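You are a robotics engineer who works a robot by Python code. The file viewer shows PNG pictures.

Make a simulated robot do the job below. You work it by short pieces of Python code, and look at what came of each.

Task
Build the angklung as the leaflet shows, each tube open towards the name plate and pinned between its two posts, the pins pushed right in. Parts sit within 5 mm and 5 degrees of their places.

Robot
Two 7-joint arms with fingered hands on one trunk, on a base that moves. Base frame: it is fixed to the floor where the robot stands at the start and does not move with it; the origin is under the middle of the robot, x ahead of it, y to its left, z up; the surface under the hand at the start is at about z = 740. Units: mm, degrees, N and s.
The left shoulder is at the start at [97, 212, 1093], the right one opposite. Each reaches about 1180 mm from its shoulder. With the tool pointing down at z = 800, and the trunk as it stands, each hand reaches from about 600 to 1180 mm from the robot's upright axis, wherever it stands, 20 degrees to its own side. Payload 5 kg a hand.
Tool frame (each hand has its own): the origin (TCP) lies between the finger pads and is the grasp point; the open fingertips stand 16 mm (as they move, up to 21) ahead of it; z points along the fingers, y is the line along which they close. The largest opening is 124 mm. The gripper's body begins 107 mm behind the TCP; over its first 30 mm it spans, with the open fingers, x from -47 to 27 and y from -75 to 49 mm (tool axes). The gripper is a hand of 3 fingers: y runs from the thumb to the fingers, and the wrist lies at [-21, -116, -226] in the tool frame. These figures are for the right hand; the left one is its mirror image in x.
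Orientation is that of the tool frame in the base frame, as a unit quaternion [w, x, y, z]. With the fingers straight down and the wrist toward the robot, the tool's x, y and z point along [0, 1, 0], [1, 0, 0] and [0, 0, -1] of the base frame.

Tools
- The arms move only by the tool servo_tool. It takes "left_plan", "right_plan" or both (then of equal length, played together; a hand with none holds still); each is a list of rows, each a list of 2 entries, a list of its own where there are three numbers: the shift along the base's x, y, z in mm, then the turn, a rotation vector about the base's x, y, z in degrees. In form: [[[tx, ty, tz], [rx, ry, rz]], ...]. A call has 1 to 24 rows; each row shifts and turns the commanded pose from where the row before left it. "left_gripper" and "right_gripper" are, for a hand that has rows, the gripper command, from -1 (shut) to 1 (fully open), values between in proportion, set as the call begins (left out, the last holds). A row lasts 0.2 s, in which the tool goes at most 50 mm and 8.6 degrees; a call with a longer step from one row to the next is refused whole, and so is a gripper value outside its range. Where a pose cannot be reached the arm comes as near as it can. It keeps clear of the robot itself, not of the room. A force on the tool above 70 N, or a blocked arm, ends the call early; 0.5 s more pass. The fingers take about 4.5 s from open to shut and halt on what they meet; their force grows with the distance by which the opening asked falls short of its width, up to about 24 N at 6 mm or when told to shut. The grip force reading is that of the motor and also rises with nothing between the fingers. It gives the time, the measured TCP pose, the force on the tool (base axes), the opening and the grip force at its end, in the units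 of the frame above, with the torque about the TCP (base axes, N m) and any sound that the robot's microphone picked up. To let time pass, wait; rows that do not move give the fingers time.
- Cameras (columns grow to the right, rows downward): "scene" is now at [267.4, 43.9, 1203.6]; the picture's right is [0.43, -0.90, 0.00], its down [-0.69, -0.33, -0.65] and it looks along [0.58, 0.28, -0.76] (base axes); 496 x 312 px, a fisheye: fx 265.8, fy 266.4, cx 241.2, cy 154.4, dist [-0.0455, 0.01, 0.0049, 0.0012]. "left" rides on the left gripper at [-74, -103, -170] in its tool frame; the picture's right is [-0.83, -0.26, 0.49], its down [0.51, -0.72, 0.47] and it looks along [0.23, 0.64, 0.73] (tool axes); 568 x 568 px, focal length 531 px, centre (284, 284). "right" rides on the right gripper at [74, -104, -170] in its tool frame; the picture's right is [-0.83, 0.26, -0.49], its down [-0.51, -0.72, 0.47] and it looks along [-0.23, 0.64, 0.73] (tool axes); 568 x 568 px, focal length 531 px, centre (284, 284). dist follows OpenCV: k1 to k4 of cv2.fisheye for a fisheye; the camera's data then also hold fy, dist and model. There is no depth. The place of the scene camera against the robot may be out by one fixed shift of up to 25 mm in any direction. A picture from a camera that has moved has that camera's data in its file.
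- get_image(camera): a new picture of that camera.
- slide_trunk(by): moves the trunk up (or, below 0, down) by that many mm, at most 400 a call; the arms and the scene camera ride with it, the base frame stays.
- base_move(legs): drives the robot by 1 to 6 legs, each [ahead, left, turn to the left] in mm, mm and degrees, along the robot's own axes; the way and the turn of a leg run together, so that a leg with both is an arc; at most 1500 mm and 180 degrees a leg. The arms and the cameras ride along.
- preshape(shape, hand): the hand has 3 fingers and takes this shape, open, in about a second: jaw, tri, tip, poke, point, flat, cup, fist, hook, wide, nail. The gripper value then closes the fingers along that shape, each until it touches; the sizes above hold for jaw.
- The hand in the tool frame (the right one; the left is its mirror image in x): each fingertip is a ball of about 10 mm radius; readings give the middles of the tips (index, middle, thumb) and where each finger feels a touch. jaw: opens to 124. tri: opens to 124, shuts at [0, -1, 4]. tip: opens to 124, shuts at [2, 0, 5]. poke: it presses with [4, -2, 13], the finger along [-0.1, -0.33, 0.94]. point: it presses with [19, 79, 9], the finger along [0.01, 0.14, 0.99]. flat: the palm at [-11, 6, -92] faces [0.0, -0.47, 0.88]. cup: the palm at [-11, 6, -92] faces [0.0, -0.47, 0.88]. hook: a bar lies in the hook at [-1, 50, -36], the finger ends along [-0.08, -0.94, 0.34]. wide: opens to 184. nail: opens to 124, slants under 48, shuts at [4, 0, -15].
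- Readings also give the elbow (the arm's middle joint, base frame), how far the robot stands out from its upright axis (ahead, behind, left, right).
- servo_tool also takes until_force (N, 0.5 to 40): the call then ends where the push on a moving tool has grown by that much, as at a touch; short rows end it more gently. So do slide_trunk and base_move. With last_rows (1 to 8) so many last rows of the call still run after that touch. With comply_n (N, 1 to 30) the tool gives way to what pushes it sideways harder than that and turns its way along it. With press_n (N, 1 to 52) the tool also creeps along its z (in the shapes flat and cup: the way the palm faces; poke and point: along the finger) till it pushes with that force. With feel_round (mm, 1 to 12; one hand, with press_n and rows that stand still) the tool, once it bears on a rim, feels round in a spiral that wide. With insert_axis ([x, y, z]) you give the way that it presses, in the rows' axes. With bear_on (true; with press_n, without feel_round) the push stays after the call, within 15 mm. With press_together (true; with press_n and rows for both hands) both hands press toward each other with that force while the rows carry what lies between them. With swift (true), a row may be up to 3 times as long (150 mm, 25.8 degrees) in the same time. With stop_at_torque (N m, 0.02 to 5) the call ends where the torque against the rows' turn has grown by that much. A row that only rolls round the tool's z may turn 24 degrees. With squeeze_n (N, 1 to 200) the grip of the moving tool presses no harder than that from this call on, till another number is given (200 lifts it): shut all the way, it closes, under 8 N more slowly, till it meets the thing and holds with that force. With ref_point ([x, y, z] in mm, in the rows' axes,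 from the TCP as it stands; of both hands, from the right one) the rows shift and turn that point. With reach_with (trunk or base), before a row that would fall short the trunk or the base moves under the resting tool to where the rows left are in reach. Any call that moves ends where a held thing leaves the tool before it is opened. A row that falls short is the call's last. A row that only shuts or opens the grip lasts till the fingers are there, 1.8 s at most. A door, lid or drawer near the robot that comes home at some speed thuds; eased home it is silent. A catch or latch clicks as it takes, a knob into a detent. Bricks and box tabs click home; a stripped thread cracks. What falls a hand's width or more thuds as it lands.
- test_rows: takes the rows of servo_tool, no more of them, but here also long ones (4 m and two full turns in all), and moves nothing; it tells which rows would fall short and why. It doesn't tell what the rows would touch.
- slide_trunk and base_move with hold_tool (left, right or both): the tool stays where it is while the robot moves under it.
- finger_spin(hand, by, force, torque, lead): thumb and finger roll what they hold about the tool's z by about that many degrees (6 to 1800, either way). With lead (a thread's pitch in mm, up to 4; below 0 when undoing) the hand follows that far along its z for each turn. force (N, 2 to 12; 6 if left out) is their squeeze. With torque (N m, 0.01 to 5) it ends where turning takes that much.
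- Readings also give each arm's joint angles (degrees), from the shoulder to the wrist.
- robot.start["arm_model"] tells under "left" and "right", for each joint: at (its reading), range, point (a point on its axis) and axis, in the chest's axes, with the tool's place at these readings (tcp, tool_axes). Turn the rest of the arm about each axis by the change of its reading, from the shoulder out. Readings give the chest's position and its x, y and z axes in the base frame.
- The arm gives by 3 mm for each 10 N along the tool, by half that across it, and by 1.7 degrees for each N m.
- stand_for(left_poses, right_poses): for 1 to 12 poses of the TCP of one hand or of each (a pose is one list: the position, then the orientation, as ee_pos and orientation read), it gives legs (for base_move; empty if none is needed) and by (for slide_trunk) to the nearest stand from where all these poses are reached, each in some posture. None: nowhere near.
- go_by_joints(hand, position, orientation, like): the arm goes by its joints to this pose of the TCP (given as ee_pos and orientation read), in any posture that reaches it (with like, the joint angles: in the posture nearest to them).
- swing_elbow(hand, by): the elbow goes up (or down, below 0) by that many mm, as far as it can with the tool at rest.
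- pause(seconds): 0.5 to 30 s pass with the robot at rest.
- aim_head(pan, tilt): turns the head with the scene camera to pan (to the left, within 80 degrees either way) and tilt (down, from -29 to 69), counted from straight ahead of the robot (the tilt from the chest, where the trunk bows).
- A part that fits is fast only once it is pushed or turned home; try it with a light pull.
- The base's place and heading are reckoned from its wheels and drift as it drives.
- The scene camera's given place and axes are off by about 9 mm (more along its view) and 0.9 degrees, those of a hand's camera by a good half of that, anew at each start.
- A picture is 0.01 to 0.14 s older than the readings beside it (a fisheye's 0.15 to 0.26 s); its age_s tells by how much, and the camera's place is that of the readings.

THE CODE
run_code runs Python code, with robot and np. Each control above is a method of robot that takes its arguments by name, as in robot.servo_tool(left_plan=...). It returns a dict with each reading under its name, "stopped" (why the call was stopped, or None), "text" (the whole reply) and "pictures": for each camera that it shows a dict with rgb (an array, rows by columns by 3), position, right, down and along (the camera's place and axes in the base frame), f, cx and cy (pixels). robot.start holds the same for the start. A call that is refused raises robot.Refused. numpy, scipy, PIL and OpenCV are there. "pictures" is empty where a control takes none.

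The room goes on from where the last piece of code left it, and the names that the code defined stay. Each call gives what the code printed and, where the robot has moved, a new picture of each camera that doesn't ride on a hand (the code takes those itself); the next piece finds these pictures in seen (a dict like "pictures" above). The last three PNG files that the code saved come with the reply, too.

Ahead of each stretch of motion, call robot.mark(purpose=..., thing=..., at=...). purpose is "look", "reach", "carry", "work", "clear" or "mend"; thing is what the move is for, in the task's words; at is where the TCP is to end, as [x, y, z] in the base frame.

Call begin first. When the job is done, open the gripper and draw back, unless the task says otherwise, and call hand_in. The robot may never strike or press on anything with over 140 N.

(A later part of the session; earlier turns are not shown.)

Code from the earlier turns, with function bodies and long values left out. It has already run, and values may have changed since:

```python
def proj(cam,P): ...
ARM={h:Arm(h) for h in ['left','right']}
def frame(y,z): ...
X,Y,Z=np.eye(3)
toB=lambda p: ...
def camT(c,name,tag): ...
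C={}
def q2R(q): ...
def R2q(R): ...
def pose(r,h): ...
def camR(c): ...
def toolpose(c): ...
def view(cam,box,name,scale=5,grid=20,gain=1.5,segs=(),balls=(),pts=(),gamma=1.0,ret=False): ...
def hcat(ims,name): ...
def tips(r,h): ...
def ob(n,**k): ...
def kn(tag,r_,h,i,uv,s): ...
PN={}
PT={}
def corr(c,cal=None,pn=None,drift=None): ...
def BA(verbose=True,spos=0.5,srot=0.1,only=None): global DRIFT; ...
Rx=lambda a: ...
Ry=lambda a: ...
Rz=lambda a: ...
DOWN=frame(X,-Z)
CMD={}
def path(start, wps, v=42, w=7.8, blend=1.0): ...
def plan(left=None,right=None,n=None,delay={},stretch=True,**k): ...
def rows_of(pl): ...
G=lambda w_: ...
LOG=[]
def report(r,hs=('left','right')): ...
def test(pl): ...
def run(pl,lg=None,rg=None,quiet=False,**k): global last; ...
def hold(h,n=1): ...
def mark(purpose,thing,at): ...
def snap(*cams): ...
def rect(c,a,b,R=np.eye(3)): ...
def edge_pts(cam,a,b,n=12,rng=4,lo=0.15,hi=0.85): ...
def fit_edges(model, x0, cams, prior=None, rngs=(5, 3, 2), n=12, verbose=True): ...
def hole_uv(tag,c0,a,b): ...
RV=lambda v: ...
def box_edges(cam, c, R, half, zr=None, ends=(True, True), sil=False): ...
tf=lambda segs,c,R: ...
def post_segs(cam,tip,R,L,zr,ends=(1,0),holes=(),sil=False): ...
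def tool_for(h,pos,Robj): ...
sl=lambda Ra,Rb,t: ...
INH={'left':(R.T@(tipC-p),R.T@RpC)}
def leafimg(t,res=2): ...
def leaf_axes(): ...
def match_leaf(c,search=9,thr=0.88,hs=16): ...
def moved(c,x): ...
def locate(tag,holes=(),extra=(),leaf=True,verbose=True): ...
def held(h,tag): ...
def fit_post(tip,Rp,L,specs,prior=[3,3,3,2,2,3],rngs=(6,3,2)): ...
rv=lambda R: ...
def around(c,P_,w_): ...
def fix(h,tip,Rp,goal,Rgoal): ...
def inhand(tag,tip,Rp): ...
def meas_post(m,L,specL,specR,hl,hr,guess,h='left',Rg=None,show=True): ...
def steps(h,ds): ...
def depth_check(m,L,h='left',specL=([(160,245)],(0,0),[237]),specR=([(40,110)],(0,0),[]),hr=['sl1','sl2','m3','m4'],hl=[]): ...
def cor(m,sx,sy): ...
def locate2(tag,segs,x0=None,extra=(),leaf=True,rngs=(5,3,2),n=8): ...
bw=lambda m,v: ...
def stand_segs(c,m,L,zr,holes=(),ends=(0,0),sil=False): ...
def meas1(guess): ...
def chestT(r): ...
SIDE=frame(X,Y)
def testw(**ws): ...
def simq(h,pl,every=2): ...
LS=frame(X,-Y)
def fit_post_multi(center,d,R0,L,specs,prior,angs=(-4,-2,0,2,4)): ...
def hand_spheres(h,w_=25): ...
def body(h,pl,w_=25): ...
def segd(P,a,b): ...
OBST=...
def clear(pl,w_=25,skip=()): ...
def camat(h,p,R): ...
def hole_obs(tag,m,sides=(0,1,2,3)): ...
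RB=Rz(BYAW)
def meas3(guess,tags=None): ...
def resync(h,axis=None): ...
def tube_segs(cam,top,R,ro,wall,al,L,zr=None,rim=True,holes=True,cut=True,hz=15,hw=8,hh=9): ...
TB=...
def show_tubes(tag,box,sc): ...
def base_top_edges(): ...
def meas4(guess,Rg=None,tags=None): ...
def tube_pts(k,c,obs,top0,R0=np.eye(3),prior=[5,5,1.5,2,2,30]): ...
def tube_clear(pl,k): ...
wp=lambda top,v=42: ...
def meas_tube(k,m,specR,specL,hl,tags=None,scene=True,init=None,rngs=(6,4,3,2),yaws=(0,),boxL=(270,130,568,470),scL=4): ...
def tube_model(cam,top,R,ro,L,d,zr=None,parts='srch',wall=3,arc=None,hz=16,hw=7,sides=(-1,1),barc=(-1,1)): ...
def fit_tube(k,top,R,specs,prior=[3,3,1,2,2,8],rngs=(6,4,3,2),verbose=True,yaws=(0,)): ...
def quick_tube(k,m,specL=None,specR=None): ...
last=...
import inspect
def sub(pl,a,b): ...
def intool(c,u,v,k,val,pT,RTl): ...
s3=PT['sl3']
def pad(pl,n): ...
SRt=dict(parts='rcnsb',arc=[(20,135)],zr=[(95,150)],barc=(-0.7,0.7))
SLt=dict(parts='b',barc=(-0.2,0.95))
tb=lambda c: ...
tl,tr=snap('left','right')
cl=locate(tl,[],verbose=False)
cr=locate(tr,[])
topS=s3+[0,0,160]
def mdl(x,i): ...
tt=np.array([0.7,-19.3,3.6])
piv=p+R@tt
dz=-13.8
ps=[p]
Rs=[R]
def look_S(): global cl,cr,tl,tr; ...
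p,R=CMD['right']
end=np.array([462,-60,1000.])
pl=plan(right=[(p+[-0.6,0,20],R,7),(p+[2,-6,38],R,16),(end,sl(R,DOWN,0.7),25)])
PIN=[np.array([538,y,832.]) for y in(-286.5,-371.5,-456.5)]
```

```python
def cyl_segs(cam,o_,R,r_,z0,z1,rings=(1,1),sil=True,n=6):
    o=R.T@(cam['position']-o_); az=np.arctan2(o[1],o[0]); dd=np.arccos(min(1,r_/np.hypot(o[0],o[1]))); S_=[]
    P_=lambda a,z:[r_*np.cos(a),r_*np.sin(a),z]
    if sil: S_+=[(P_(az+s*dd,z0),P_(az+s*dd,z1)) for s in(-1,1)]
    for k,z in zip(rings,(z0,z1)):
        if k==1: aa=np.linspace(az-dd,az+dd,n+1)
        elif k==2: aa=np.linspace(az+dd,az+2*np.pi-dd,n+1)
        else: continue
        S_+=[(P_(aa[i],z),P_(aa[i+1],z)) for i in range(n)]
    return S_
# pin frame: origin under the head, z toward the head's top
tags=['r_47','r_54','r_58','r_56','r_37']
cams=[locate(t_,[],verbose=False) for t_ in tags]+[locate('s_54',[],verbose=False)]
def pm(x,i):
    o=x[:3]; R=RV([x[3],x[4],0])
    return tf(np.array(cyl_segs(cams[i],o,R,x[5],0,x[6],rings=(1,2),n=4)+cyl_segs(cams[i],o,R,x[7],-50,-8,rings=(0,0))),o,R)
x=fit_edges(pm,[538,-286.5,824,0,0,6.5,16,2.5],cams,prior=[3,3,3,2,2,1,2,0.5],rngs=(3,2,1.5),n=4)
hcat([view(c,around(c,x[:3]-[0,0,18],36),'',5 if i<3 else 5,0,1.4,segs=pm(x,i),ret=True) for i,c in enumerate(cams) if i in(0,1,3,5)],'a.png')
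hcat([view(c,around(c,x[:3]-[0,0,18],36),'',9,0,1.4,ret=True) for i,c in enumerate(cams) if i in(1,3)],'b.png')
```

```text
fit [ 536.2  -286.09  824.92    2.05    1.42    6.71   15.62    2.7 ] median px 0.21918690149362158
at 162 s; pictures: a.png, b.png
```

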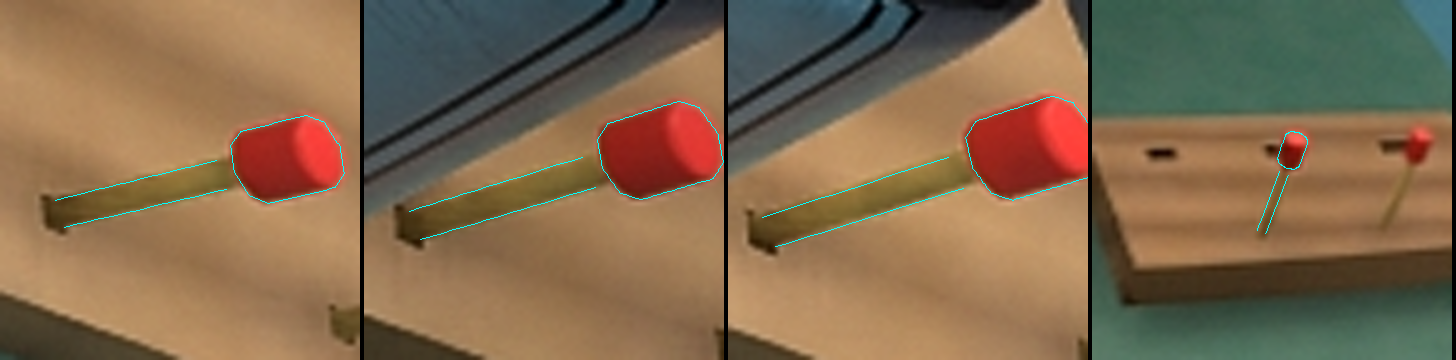

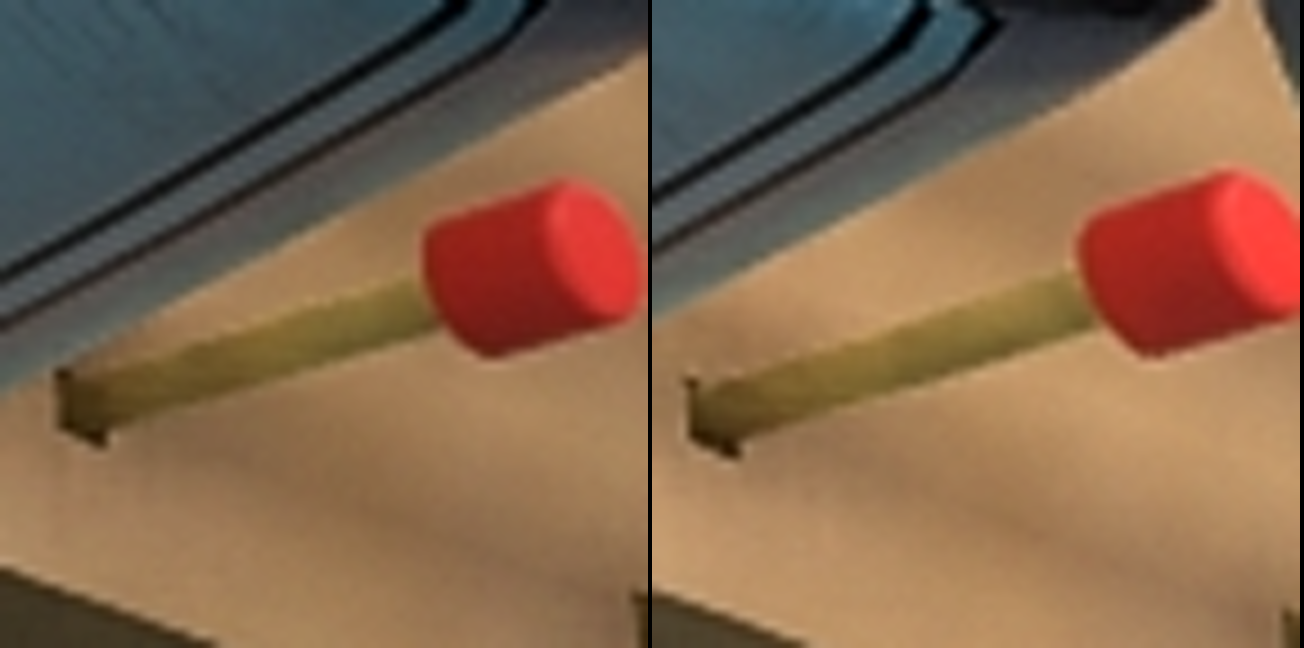

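```python
x_p0=x.copy(); PINH=[x[:3]+RV([x[3],x[4],0])@[0,0,8]]
print(PINH)
HOLE={3:PT['m4']+[0,-5,145.7],2:PT['m3']+[0,-5,200.7],1:PT['m2']+[0,-5,255.7]}
print(HOLE)
hov=PINH[0]+[0,0,34]
ch=chestT(last)
for k in (3,2,1):
    pl=plan(right=[(hov,DOWN),(hov+[0,0,30],DOWN),(HOLE[k]+[20,-150,15],sl(DOWN,SIDE,0.85)),(HOLE[k]+[0,-100,0],SIDE),(HOLE[k]+[0,-12,0],SIDE)])
    test(pl); clear(pl,12)
    q=np.array(last['right_joint angles'])
    for i,(p,R) in enumerate(zip(*pl['right'])):
        q,ep,er,pts=ARM['right'].ik(p,R,ch,q,it=30)
    print(q,pts[3])
print([j['range'] for j in robot.start['arm_model']['right']['joints']] if 'joints' in robot.start['arm_model']['right'] else robot.start['arm_model']['right'])
```

```text
[array([ 536.39, -286.38,  832.91])]
{3: array([424.35, -35.91, 940.54]), 2: array([423.98,  30.03, 995.55]), 1: array([ 423.63,   95.99, 1050.54])}
23 rows: every row is in reach
right fingertips at the last pose, as now bent (base frame): [[435.0, 76.0, 943.0], [432.0, 11.0, 928.0], [403.0, 66.0, 940.0]]
right [(2, 'p4', 23, 0), (23, 'TS', 23, 1), (26, 'pin0', 7, 1), (62, 'p3', 23, 0)]
arms 282.0 (np.int64(23), np.int64(0), np.int64(10))
[ 76.9   64.34 -55.9  119.89 160.36  -3.87  -2.51] [  -5.33 -585.79  934.13]
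23 rows: every row is in reach
right fingertips at the last pose, as now bent (base frame): [[417.0, 140.0, 998.0], [415.0, 75.0, 983.0], [385.0, 130.0, 995.0]]
right [(2, 'p3', 23, 0), (16, 'TS', 22, 1), (16, 'p4', 21, 1), (20, 'TM', 23, 1)]
arms 227.0 (np.int64(23), np.int64(0), np.int64(1))
[110.73  62.56 -89.3  123.77 130.34  10.75  37.47] [  69.12 -575.9  1032.31]
23 rows: every row is in reach
right fingertips at the last pose, as now bent (base frame): [[400.0, 203.0, 1053.0], [397.0, 138.0, 1037.0], [367.0, 193.0, 1050.0]]
right [(1, 'p2', 23, 0), (16, 'TM', 22, 1), (16, 'p3', 21, 1), (17, 'TB', 23, 1)]
arms 189.0 (np.int64(23), np.int64(2), np.int64(1))
[ 83.86  47.74 -49.63 125.56  41.28 -23.22 117.95] [  96.28 -503.64  886.32]
{'at': [116.8, 30.81, -50.4, 117.37, 58.31, -115.17, 65.44], 'range': [[-66.0, 170.0], [-23.0, 147.0], [-147.0, 147.0], [2.0, 144.0], [-164.0, 164.0], [-115.0, 115.0], [-172.0, 172.0]], 'point': [[20.0, -128.0, 0.0], [20.0, -211.7, 0.0], [130.0, -285.2, 55.6], [389.1, -433.0, 212.1], [372.9, -322.1, 305.3], [284.4, -74.9, 451.0], [336.9, -74.9, 434.8]], 'axis': [[0.0, -1.0, 0.0], [0.4509, 0.0, -0.8926], [0.7666, -0.5122, 0.3872], [-0.6388, -0.5475, 0.5405], [-0.2949, 0.8231, 0.4853], [0.269, -0.4158, 0.8688], [0.9552, 0.0, -0.2958]], 'slides': [False, False, False, False, False, False, False], 'tcp': [510.2, -53.6, 335.8], 'tool_axes': [[0.0, 1.0, 0.0001], [0.8111, -0.0001, 0.5849], [0.5849, 0.0001, -0.8111]]}
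at 162 s; pictures: scene
```

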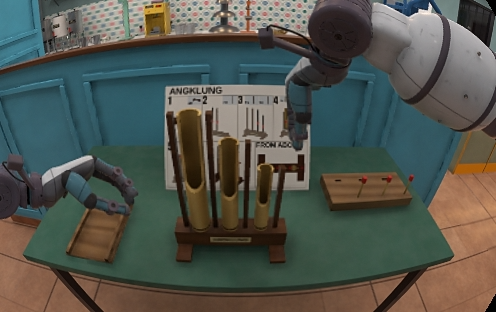

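```python
pr=None
for r in LOG:
    for h in('left','right'):
        p,R=pose(r,h)
        if abs(R[1,2])>0.7:
            s=(h,p.round(0).tolist(),R[:,2].round(2).tolist(),R[:,1].round(2).tolist(),np.round(r[h+'_joint angles']).tolist())
            if s!=pr: print(s)
            pr=s
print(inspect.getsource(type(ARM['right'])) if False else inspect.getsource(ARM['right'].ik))
```

```text
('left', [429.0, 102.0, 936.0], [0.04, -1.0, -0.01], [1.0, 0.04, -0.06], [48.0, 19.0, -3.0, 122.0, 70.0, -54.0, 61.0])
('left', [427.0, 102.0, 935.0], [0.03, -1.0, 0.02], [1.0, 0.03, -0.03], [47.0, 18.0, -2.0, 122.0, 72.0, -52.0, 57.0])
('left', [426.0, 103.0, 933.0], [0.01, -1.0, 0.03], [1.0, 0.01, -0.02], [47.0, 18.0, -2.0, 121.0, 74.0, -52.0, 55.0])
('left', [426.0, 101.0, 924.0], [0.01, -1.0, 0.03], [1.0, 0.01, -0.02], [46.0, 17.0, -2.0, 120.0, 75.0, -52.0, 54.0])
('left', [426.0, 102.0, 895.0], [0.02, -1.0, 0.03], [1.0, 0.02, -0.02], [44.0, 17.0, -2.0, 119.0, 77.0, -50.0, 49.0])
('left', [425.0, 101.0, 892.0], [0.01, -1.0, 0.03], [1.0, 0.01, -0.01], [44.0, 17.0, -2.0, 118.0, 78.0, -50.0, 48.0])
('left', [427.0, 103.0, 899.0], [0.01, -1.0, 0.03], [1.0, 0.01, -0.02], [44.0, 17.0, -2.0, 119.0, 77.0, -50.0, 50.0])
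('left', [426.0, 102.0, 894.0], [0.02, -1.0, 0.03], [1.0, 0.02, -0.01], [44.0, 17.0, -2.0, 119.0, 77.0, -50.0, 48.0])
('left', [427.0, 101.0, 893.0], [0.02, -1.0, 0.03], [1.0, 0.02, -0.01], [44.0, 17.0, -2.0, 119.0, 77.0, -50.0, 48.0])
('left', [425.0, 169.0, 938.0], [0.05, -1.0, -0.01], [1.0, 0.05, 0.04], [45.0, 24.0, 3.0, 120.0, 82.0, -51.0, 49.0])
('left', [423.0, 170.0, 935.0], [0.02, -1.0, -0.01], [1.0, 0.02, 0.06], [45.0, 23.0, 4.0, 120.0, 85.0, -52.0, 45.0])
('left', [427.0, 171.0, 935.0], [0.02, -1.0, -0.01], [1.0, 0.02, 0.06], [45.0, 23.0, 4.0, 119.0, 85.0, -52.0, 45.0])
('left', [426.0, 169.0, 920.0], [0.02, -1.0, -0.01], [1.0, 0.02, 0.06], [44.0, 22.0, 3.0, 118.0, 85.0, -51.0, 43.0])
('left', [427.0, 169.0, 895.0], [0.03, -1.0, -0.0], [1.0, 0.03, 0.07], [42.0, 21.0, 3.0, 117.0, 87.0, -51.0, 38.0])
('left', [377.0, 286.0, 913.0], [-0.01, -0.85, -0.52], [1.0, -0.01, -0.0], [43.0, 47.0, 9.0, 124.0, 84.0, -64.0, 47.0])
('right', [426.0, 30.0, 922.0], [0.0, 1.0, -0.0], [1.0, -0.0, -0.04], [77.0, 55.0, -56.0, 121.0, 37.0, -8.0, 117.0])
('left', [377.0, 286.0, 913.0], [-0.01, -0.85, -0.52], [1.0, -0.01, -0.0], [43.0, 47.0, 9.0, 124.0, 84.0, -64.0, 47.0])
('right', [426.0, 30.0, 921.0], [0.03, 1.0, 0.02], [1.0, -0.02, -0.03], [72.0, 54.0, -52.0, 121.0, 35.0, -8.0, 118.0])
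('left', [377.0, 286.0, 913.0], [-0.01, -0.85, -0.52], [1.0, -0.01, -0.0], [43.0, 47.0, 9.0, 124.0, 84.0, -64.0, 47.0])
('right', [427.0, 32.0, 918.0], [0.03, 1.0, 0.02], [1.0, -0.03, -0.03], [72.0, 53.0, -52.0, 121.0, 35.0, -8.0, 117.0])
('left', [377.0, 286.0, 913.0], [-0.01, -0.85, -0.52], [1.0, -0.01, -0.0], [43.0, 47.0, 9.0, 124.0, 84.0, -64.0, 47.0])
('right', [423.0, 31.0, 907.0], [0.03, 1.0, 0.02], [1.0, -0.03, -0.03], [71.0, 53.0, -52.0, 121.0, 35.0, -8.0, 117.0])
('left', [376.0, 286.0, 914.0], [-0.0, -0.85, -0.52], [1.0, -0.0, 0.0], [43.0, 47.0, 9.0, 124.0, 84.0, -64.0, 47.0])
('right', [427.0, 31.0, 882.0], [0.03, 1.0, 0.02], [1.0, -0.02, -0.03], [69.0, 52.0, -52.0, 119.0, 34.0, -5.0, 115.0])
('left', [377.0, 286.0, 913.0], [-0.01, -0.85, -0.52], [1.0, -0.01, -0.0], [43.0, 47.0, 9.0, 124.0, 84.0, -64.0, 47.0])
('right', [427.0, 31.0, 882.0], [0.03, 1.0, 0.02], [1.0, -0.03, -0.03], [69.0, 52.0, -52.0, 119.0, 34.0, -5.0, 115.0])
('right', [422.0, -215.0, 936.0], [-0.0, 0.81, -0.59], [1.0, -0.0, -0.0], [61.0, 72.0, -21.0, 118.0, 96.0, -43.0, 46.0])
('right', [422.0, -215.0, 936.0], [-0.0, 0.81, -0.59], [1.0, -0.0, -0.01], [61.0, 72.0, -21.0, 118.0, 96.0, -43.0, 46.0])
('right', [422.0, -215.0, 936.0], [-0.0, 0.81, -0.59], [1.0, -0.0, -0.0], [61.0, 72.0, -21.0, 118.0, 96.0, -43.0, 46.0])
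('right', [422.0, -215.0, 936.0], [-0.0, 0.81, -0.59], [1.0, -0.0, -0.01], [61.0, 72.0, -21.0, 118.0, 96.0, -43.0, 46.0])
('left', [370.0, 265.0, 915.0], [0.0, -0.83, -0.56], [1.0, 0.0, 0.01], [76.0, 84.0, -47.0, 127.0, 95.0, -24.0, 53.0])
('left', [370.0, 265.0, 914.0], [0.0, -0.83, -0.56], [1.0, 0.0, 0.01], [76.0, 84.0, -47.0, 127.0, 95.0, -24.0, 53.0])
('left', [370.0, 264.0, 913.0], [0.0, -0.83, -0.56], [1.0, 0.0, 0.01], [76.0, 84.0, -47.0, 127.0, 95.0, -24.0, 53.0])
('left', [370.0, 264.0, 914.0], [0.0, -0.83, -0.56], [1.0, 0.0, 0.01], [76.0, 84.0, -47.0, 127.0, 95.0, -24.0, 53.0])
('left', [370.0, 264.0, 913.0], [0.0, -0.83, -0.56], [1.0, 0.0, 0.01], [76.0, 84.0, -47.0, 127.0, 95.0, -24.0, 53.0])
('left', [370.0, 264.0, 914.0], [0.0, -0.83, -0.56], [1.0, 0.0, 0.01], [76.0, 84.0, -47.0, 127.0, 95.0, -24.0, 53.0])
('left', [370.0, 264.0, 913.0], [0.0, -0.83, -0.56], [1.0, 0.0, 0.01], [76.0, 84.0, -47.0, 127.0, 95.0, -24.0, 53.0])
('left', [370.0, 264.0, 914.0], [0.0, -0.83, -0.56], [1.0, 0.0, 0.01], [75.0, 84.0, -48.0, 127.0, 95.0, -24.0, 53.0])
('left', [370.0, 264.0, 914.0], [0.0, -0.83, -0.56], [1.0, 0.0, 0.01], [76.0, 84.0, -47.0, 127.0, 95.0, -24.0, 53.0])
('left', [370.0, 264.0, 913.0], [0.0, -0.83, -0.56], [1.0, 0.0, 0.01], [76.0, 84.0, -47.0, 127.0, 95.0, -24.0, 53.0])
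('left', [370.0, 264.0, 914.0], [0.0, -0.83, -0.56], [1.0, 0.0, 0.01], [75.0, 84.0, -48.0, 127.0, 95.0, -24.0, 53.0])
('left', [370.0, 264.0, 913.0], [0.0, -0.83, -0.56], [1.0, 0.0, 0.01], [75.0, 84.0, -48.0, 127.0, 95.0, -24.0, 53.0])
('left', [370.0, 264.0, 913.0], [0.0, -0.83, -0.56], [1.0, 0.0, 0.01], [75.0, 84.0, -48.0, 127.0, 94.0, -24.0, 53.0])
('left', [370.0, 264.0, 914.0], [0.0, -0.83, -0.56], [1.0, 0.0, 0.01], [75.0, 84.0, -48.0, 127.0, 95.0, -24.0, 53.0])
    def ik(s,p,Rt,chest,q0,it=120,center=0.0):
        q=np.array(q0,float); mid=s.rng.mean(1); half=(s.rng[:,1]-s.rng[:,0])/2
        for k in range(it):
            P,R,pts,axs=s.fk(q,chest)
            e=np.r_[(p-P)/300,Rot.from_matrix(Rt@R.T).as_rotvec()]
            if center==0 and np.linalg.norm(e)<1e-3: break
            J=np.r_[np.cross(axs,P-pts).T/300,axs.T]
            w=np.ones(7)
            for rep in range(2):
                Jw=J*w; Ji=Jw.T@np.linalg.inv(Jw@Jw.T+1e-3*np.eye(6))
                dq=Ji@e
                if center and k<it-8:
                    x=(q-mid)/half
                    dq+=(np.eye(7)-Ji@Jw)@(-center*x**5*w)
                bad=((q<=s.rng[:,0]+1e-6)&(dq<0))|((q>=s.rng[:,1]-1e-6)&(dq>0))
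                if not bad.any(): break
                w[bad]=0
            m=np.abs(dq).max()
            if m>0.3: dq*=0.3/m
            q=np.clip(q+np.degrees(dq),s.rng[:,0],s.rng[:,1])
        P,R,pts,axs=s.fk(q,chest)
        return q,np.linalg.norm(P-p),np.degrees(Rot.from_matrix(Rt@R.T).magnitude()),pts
at 162 s; pictures: none, as the robot has not moved
```

```python
mark('reach','pin',PINH[0]+[0,0,4])
last=robot.preshape(shape='tri',hand='right'); LOG.append(last); report(last,['right'])
pl=plan(right=[(hov+[-12,35,45],DOWN,30),(hov,DOWN,14)],n=15)
clear(pl,124)
run(pl,rg=G(34))
ts,tr=snap('scene','right'); cr=locate(tr,[]); pT,RTl=toolpose(C[tr]); print(pT)
def pin_segs(c,o,R,shaft=(-50,-8),head=(1,2),sil=True):
    return tf(np.array(cyl_segs(c,o,R,RH,0,16,rings=head,n=6,sil=sil)+(cyl_segs(c,o,R,RS,shaft[0],shaft[1],rings=(0,0)) if shaft else [])),o,R)
RH,RS=6.7,2.7
view(cr,(120,300,400,568),'a.png',5,20,1.4,segs=pin_segs(cr,x_p0[:3],RV([x_p0[3],x_p0[4],0])),balls=[(pT+RTl@np.array(t_),10) for t_ in last['right_fingertips']])
```

```text
t 162.8 stopped: None
  right pos [461.99 -60.67 999.  ] err [-0.01 -0.67 -1.  ] rot err [ 0.15  0.07 -0.52] F [-0.25  0.59 -0.5 ] M [-0.01  0.02  0.01] w 111.1 gf 0.0
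    q [129.5, 43.9, -77.4, 113.9, 68.9, -91.6, 69.8] elbow [ 193. -475. 1133.] tips [[12.2, 70.1, 4.4], [-13.3, 63.4, 4.0], [0.5, -70.0, 3.3]]
right [(47, 'p4', 1, 10), (59, 'pin0', 15, 0), (65, 'TS', 0, 10), (80, 'p3', 0, 10)]
arms 308.0 (np.int64(0), np.int64(0), np.int64(10))
t 166.3 stopped: None
  right pos [ 534.98 -284.31  866.1 ] err [-1.41  2.07 -0.81] rot err [ 0.11  0.23 -0.23] F [ 0.51 -0.77  1.3 ] M [ 0.01 -0.01  0.01] w 35.3 gf 0.1
    q [117.2, 63.0, -80.3, 106.1, 61.0, -66.7, 47.4] elbow [  70. -578. 1071.] tips [[11.8, 25.9, 5.4], [-12.6, 26.5, 3.5], [0.0, -26.6, 3.0]]
  | right joints allow a turn about the tool's z of: [150.0, -200.0]
['s_61', 'r_61']
r_61 leaf 2 pn [-0.07 -0.5   1.62 -0.05 -0.07 -0.06] max px 0.17993221599823528
[ 534.82 -283.52  864.93]
at 166 s; pictures: scene, a.png
```

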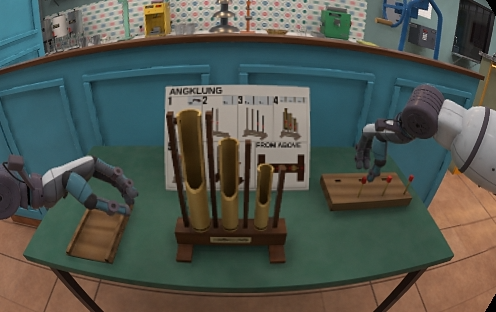

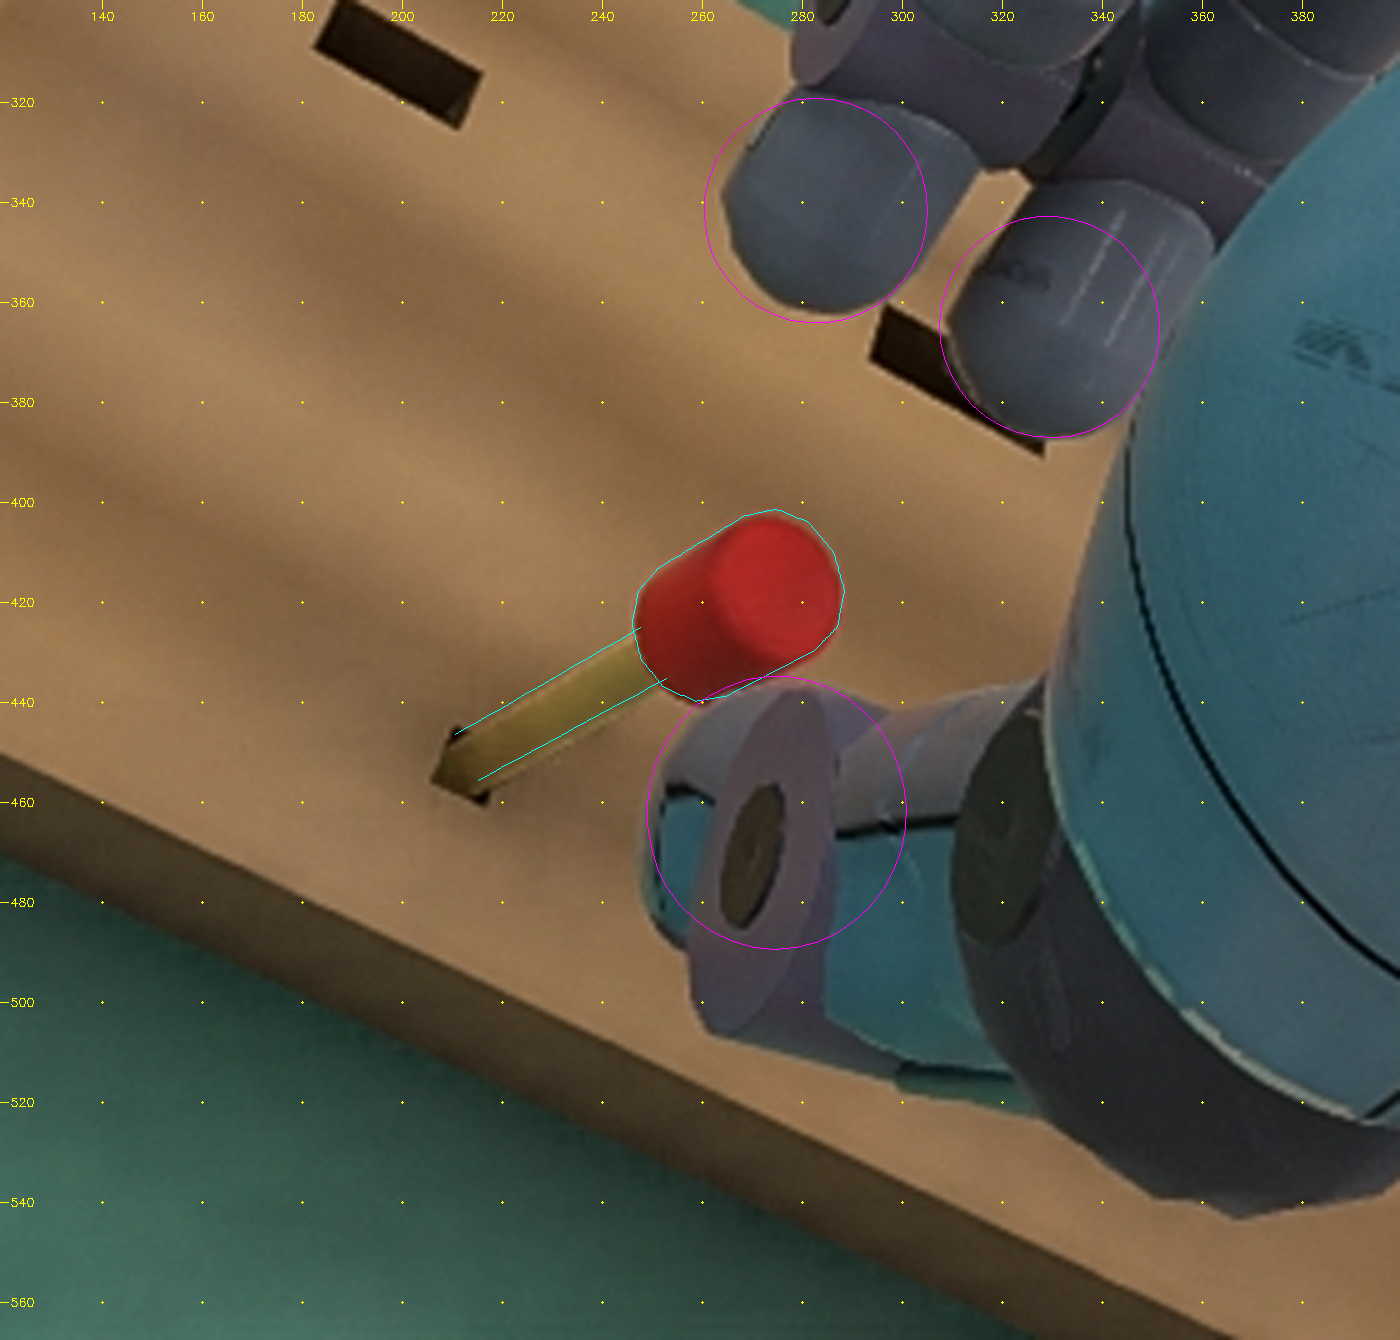

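```python
cams=[cr]+[corr(t_) for t_ in ['r_47','r_54','r_58','r_56','s_54']]
x=fit_edges(pm,x_p0,cams,prior=[3,3,3,2,2,1,2,0.5],rngs=(3,2,1.5),n=5)
x_p0=x.copy(); Rp=RV([x[3],x[4],0]); hc=x[:3]+Rp@[0,0,x[6]/2]
pT,RTl=toolpose(moved(C[tr],PN[tr])); print('head in tool',RTl.T@(hc-pT),'true-cmd',pT-CMD['right'][0], 'true-read',pT-pose(last,'right')[0])
view(cr,(180,380,320,480),'a.png',9,0,1.4,segs=pm(x,0))
```

```text
fit [ 536.44 -286.63  824.39    1.68    1.13    6.79   15.61    2.71] median px 0.23392025830527302
head in tool [-2.7   1.89 34.53] true-cmd [-1.53  2.11 -0.18] true-read [-0.11  0.04  0.63]
at 166 s; pictures: a.png
```

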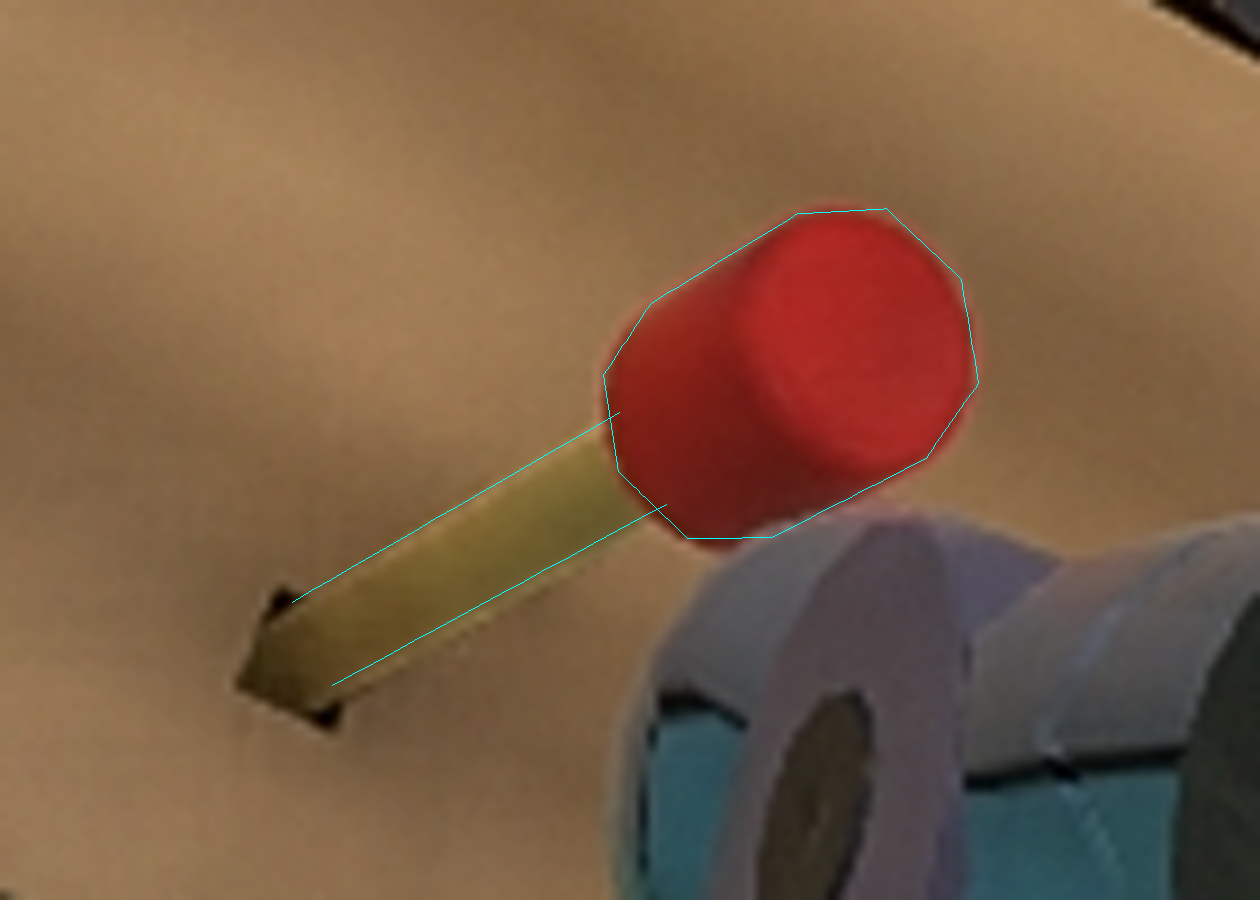

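```python
tgt=hc-DOWN@[-0.3,2.3,4.2]+[0,0,-0.3]
run(plan(right=[(tgt,DOWN,9)]),rg=G(24),until_force=4)
tr,=snap('right'); cr=locate(tr,[]); pT,RTl=toolpose(moved(C[tr],PN[tr])); print('head in tool',RTl.T@(hc-pT))
view(cr,(160,320,380,520),'a.png',6,0,1.4,segs=pin_segs(cr,x_p0[:3],Rp),balls=[(pT+RTl@np.array(t_),10) for t_ in last['right_fingertips']])
```

```text
t 168.2 stopped: None
  right pos [ 533.23 -285.38  835.1 ] err [-1.06  1.18 -0.99] rot err [ 0.27  0.21 -0.23] F [-0.75 -0.83 -0.1 ] M [-0.03  0.05  0.  ] w 22.6 gf 0.1
    q [114.6, 63.2, -80.6, 106.2, 58.8, -64.6, 48.4] elbow [  69. -579. 1059.] tips [[11.7, 21.8, 5.8], [-12.3, 22.8, 5.2], [0.2, -22.4, 4.2]]
  | right joints allow a turn about the tool's z of: [130.0, -200.0]
['r_62']
r_62 leaf 2 pn [-0.26  0.15  0.62 -0.15 -0.07  0.18] max px 0.1504765569889628
head in tool [-1.98  2.75  4.8 ]
at 168 s; pictures: scene, a.png
```

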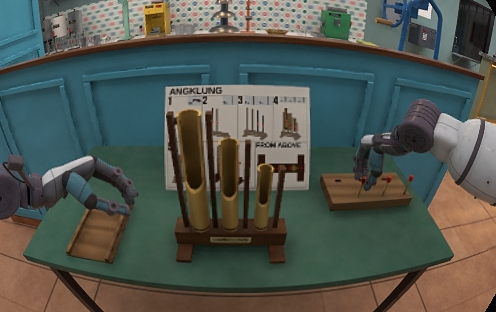

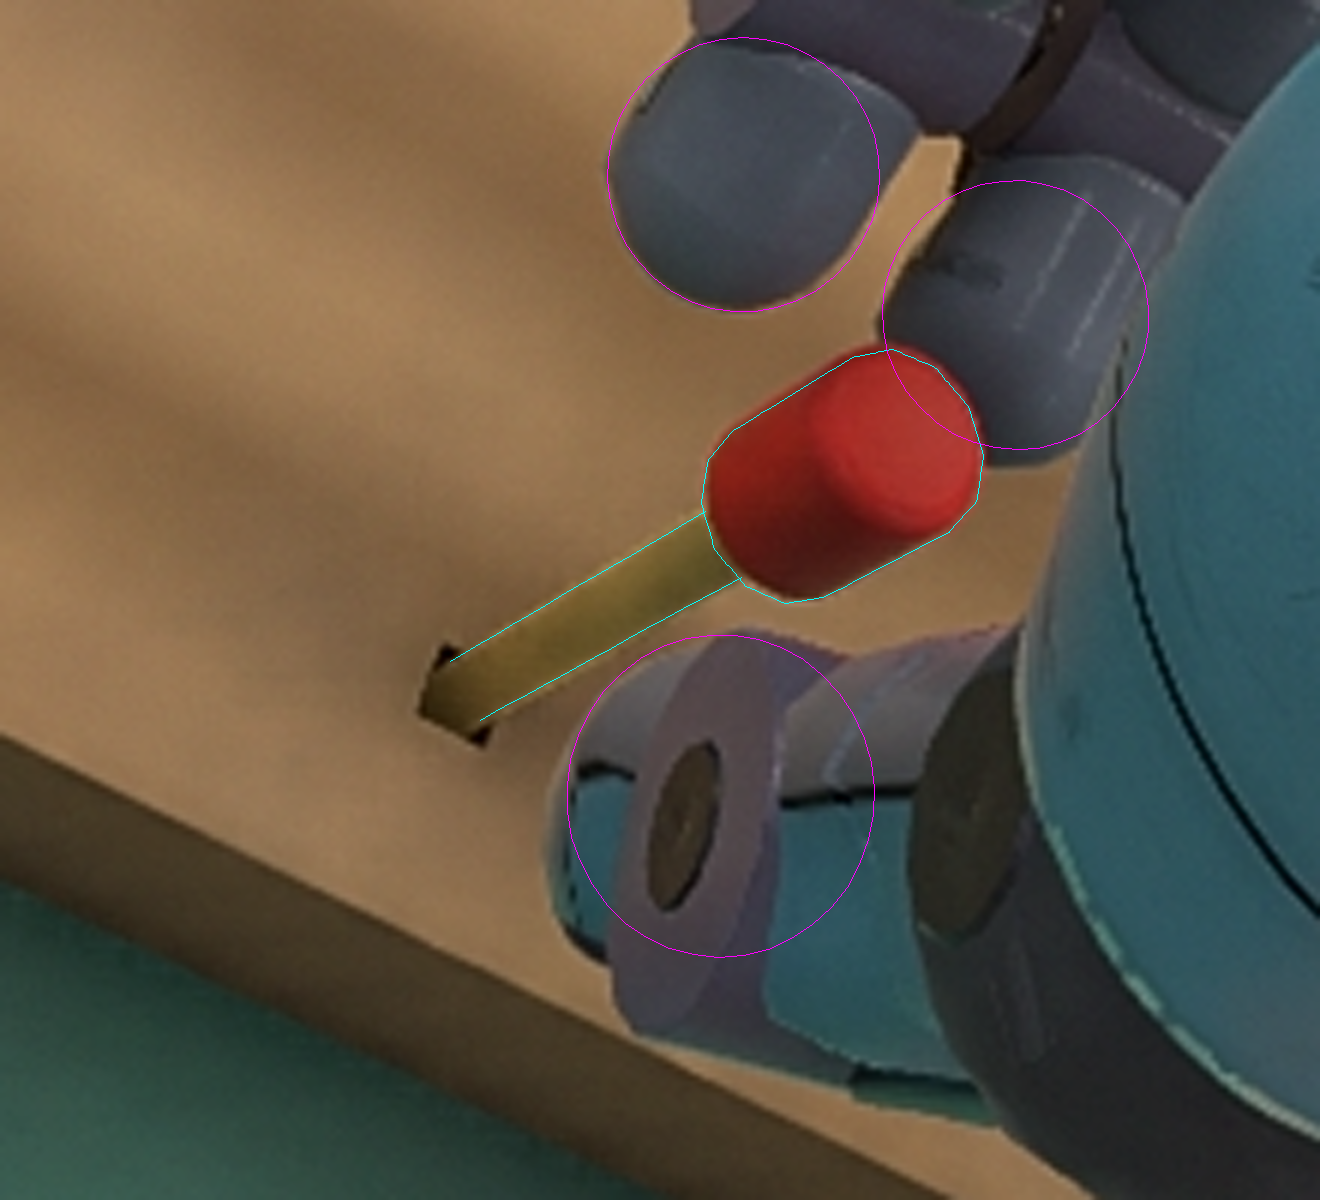

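```python
run(steps('right',[[0.2,-1.5,0],[0,0,0],[0,0,0],[0,0,0]]),rg=-1,squeeze_n=9)
tr,=snap('right'); cr=locate(tr,[]); pT,RTl=toolpose(moved(C[tr],PN[tr])); print('head in tool',RTl.T@(hc-pT))
view(cr,(160,320,380,520),'a.png',6,0,1.4,segs=pin_segs(cr,x_p0[:3],Rp),balls=[(pT+RTl@np.array(t_),10) for t_ in last['right_fingertips']])
```

```text
t 169.5 stopped: None
  right pos [ 534.46 -287.69  834.7 ] err [-0.04  0.37 -1.39] rot err [ 0.11  0.23 -0.23] F [ 0.39 -0.11  0.  ] M [-0.02  0.01  0.04] w 3.8 gf 9.2
    q [114.5, 63.3, -80.6, 106.2, 58.8, -64.4, 48.2] elbow [  69. -580. 1057.] tips [[12.4, 13.0, 5.1], [-12.3, 10.9, 4.8], [-0.3, -12.0, 4.0]]
  | left_mean force: [0.07, -0.02, -0.03]
  | right_mean force: [0.08, 0.21, 0.43]
  | right_touch: [[5.8, 8.3, 5.1], [-5.0, 7.9, 4.6], [-0.1, -3.3, 3.7]]
  | right joints allow a turn about the tool's z of: [130.0, -200.0]
['r_63']
r_63 leaf 2 pn [-0.64  0.41  0.5  -0.    0.03  0.18] max px 0.12821310279576892
head in tool [0.28 3.04 4.09]
at 169 s; pictures: scene, a.png
```

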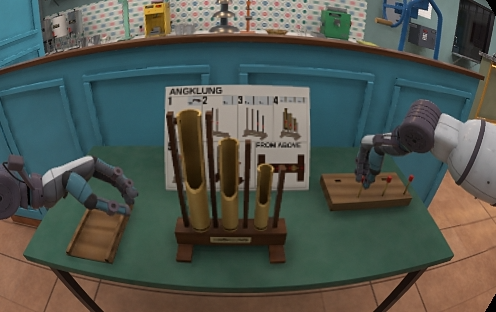

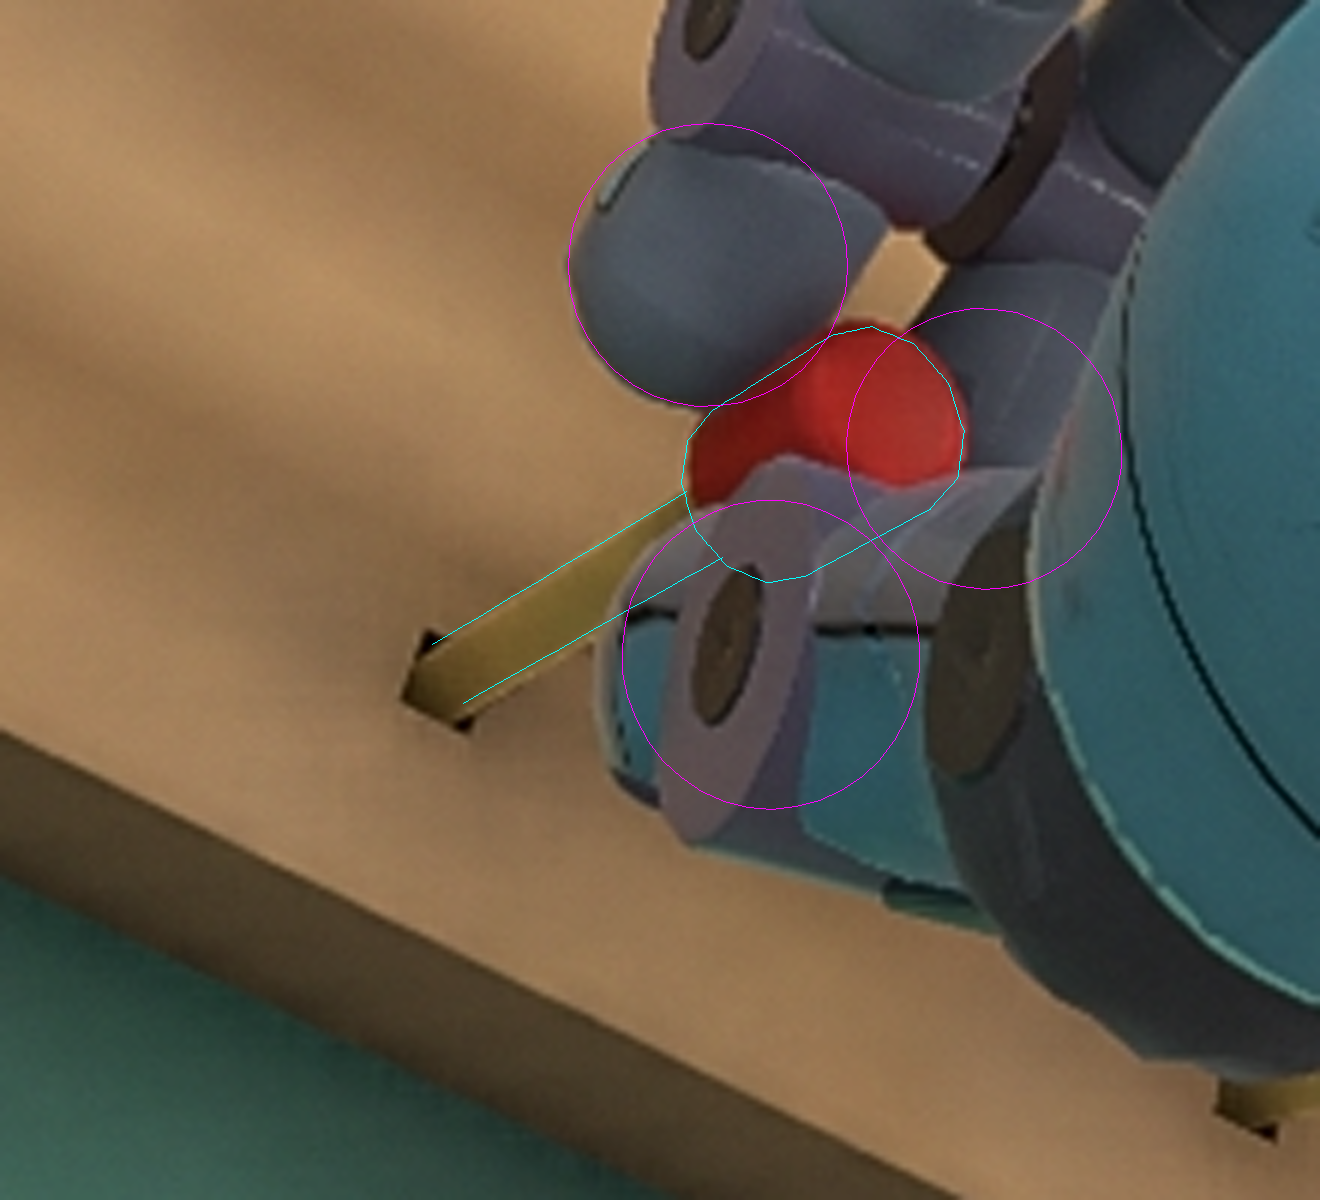

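```python
OBST.pop('pin0',None)
FL=Rx(180)
o_=x_p0[:3]+[0.3,0,0]
INH['right']=inhand(tr,o_,Rp); print(INH['right'])
PL=78.
p,R=CMD['right']; Rins=RB@Ry(10)@SIDE
pre=HOLE[3]+RB@[0,-22-PL,0]-Rins@INH['right'][0]
Lp=np.array([350,215,945.])
pl=plan(right=[(p+Rp@[0,0,36],R,9),(p+[-6,8,65],sl(R,Rins,0.08),25),(pre+[22,-35,2],sl(R,Rins,0.8),30),(pre,Rins,14)],left=[(Lp,LS)],delay={'left':5})
test(pl); clear(pl,12)
for p_,R_ in zip(*pl['right']): print(p_+R_@(INH['right'][0]+INH['right'][1]@[0,0,-PL]))
cL=camat('left',Lp,LS)
print([proj(cL,HOLE[k]+[0,dy,0]).round().tolist() for k in(1,2,3) for dy in(-90,0,76)])
```

```text
(array([ 0.48,  3.23, 11.89]), array([[-0.  ,  1.  , -0.03],
       [ 1.  ,  0.  ,  0.01],
       [ 0.01, -0.03, -1.  ]]))
19 rows: every row is in reach
left fingertips at the last pose, as now bent (base frame): [[299.0, 301.0, 953.0], [299.0, 301.0, 928.0], [260.0, 292.0, 944.0]]
right fingertips at the last pose, as now bent (base frame): [[459.0, -21.0, 950.0], [454.0, -22.0, 926.0], [433.0, -29.0, 942.0]]
left [(50, 'p1', 19, 2), (64, 'TB', 19, 0), (106, 'p2', 19, 0), (123, 'base', 10, 1)]
right [(51, 'pin1', 1, 1), (94, 'p4', 19, 1), (120, 'TS', 19, 1), (134, 'pin2', 0, 3)]
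arms 336.0 (np.int64(19), np.int64(0), np.int64(10))
[ 536.62 -285.56  746.23]
[ 536.67 -285.62  748.41]
[ 536.79 -285.81  754.87]
[ 536.97 -286.07  763.68]
[ 537.14 -286.32  772.32]
[ 536.07 -283.34  784.  ]
[ 531.53 -271.81  801.14]
[ 522.92 -252.04  815.82]
[ 512.45 -229.57  824.95]
[ 501.94 -207.35  834.81]
[ 491.82 -186.3   845.82]
[ 481.69 -165.72  858.32]
[ 471.75 -146.23  871.96]
[ 462.   -127.97  886.59]
[ 452.45 -111.07  902.02]
[443.81 -95.76 915.75]
[436.67 -82.18 925.79]
[430.06 -69.4  934.36]
[425.31 -60.72 940.64]
[423.75 -57.95 942.73]
[[505.0, 333.0], [478.0, 274.0], [446.0, 201.0], [459.0, 395.0], [429.0, 356.0], [394.0, 310.0], [424.0, 442.0], [392.0, 415.0], [358.0, 385.0]]
at 169 s; pictures: scene
```

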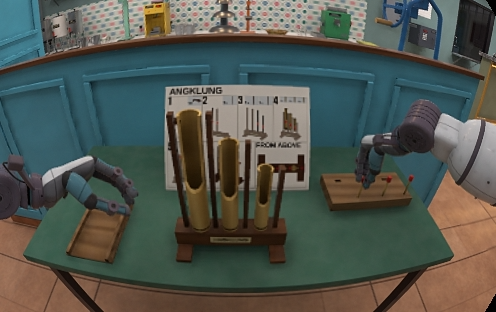

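```python
def minrot(a,b):
    a=np.array(a,float)/np.linalg.norm(a); b=np.array(b,float)/np.linalg.norm(b); c=np.cross(a,b); s=np.linalg.norm(c)
    return np.eye(3) if s<1e-9 else RV(np.degrees(np.arctan2(s,a@b))*c/s)
def pin_goal(tip,d,Rnom):
    Rg=minrot(-Rnom@INH['right'][1]@Z,d)@Rnom
    return np.array(tip)-Rg@(INH['right'][0]+INH['right'][1]@[0,0,-PL]),Rg
DY=RB@Y
pre,Rpre=pin_goal(HOLE[3]-20*DY,DY,Rins)
pl=plan(right=[(p+Rp@[0,0,42],R,10),(p+[-6,8,70],sl(R,Rpre,0.08),25),(pre+[22,-35,2],sl(R,Rpre,0.8),30),(pre,Rpre,14)],left=[(Lp,LS)],delay={'left':5})
mark('carry','pin',pre)
run(pl)
ts,tl,tr=snap('scene','left','right'); cl=locate(tl,[]); cr=locate(tr,[]); cs=locate(ts,[],verbose=False)
o,Rq=held('right',tr)
def frame_segs(c,k):
    S_=[]
    for m,L in (('m1',310),('m2',310),('m3',255),('m4',200)):
        S_+=stand_segs(c,m,L,[(L-100,L)],holes=(L-18,L-73),ends=(0,1))
    for kk,m in (('B','sl1'),('M','sl2'),('S','sl3')):
        t=TB[kk]; tp=PT[m]+[0,0,t['L']]
        S_+=tf(tube_model(c,tp,RB,t['ro'],t['L'],t['d'],wall=t['wall'],hw=7.6,parts='rch'),tp,RB)
    return S_
view(cr,(0,0,568,568),'a.png',2.6,40,1.4,segs=frame_segs(cr,3)+pin_segs(cr,o,Rq,shaft=(-PL,0)))
view(cl,(250,130,568,520),'b.png',3.6,40,1.5,segs=frame_segs(cl,3)+pin_segs(cl,o,Rq,shaft=(-PL,0)))
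```

```text
t 173.8 stopped: None
  left pos [350.   214.67 942.9 ] err [-0.   -0.33 -2.1 ] rot err [ 0.39 -0.11  0.42] F [ 0.49  0.28 -0.1 ] M [-0.    0.02  0.01] w 20.9 gf 0.1
    q [38.0, 68.5, -15.9, 126.8, 142.2, -13.0, 12.8] elbow [-125.  699.  917.] tips [[-9.0, 19.2, 4.4], [16.2, 18.5, 5.1], [0.1, -21.2, 3.1]]
  right pos [ 421.37 -146.53  939.7 ] err [-0.22 -0.75 -1.27] rot err [ 0.38  0.41 -0.12] F [ 0.14 -0.25  0.2 ] M [-0.04 -0.03 -0.01] w 4.4 gf 8.9
    q [71.4, 73.8, -48.2, 117.3, 148.8, -14.9, 20.6] elbow [ -63. -618.  982.] tips [[13.0, 12.2, 5.1], [-11.4, 10.6, 3.8], [0.3, -11.5, 3.3]]
  | right_touch: [[6.6, 8.5, 5.0], [-5.3, 6.3, 3.6], [1.4, -1.5, 4.6]]
  | left joints allow a turn about the tool's z of: [210.0, -170.0]
  | right joints allow a turn about the tool's z of: [160.0, -210.0]
['s_64', 'l_64', 'r_64']
l_64 leaf 17 pn [ 0.42  0.11  0.24  0.02 -0.09  0.08] max px 0.06118336248184164
r_64 leaf 22 pn [ 0.1  -0.02 -0.38 -0.12  0.13  0.09] max px 3.2843920059025895
at 174 s; pictures: scene, a.png, b.png
```

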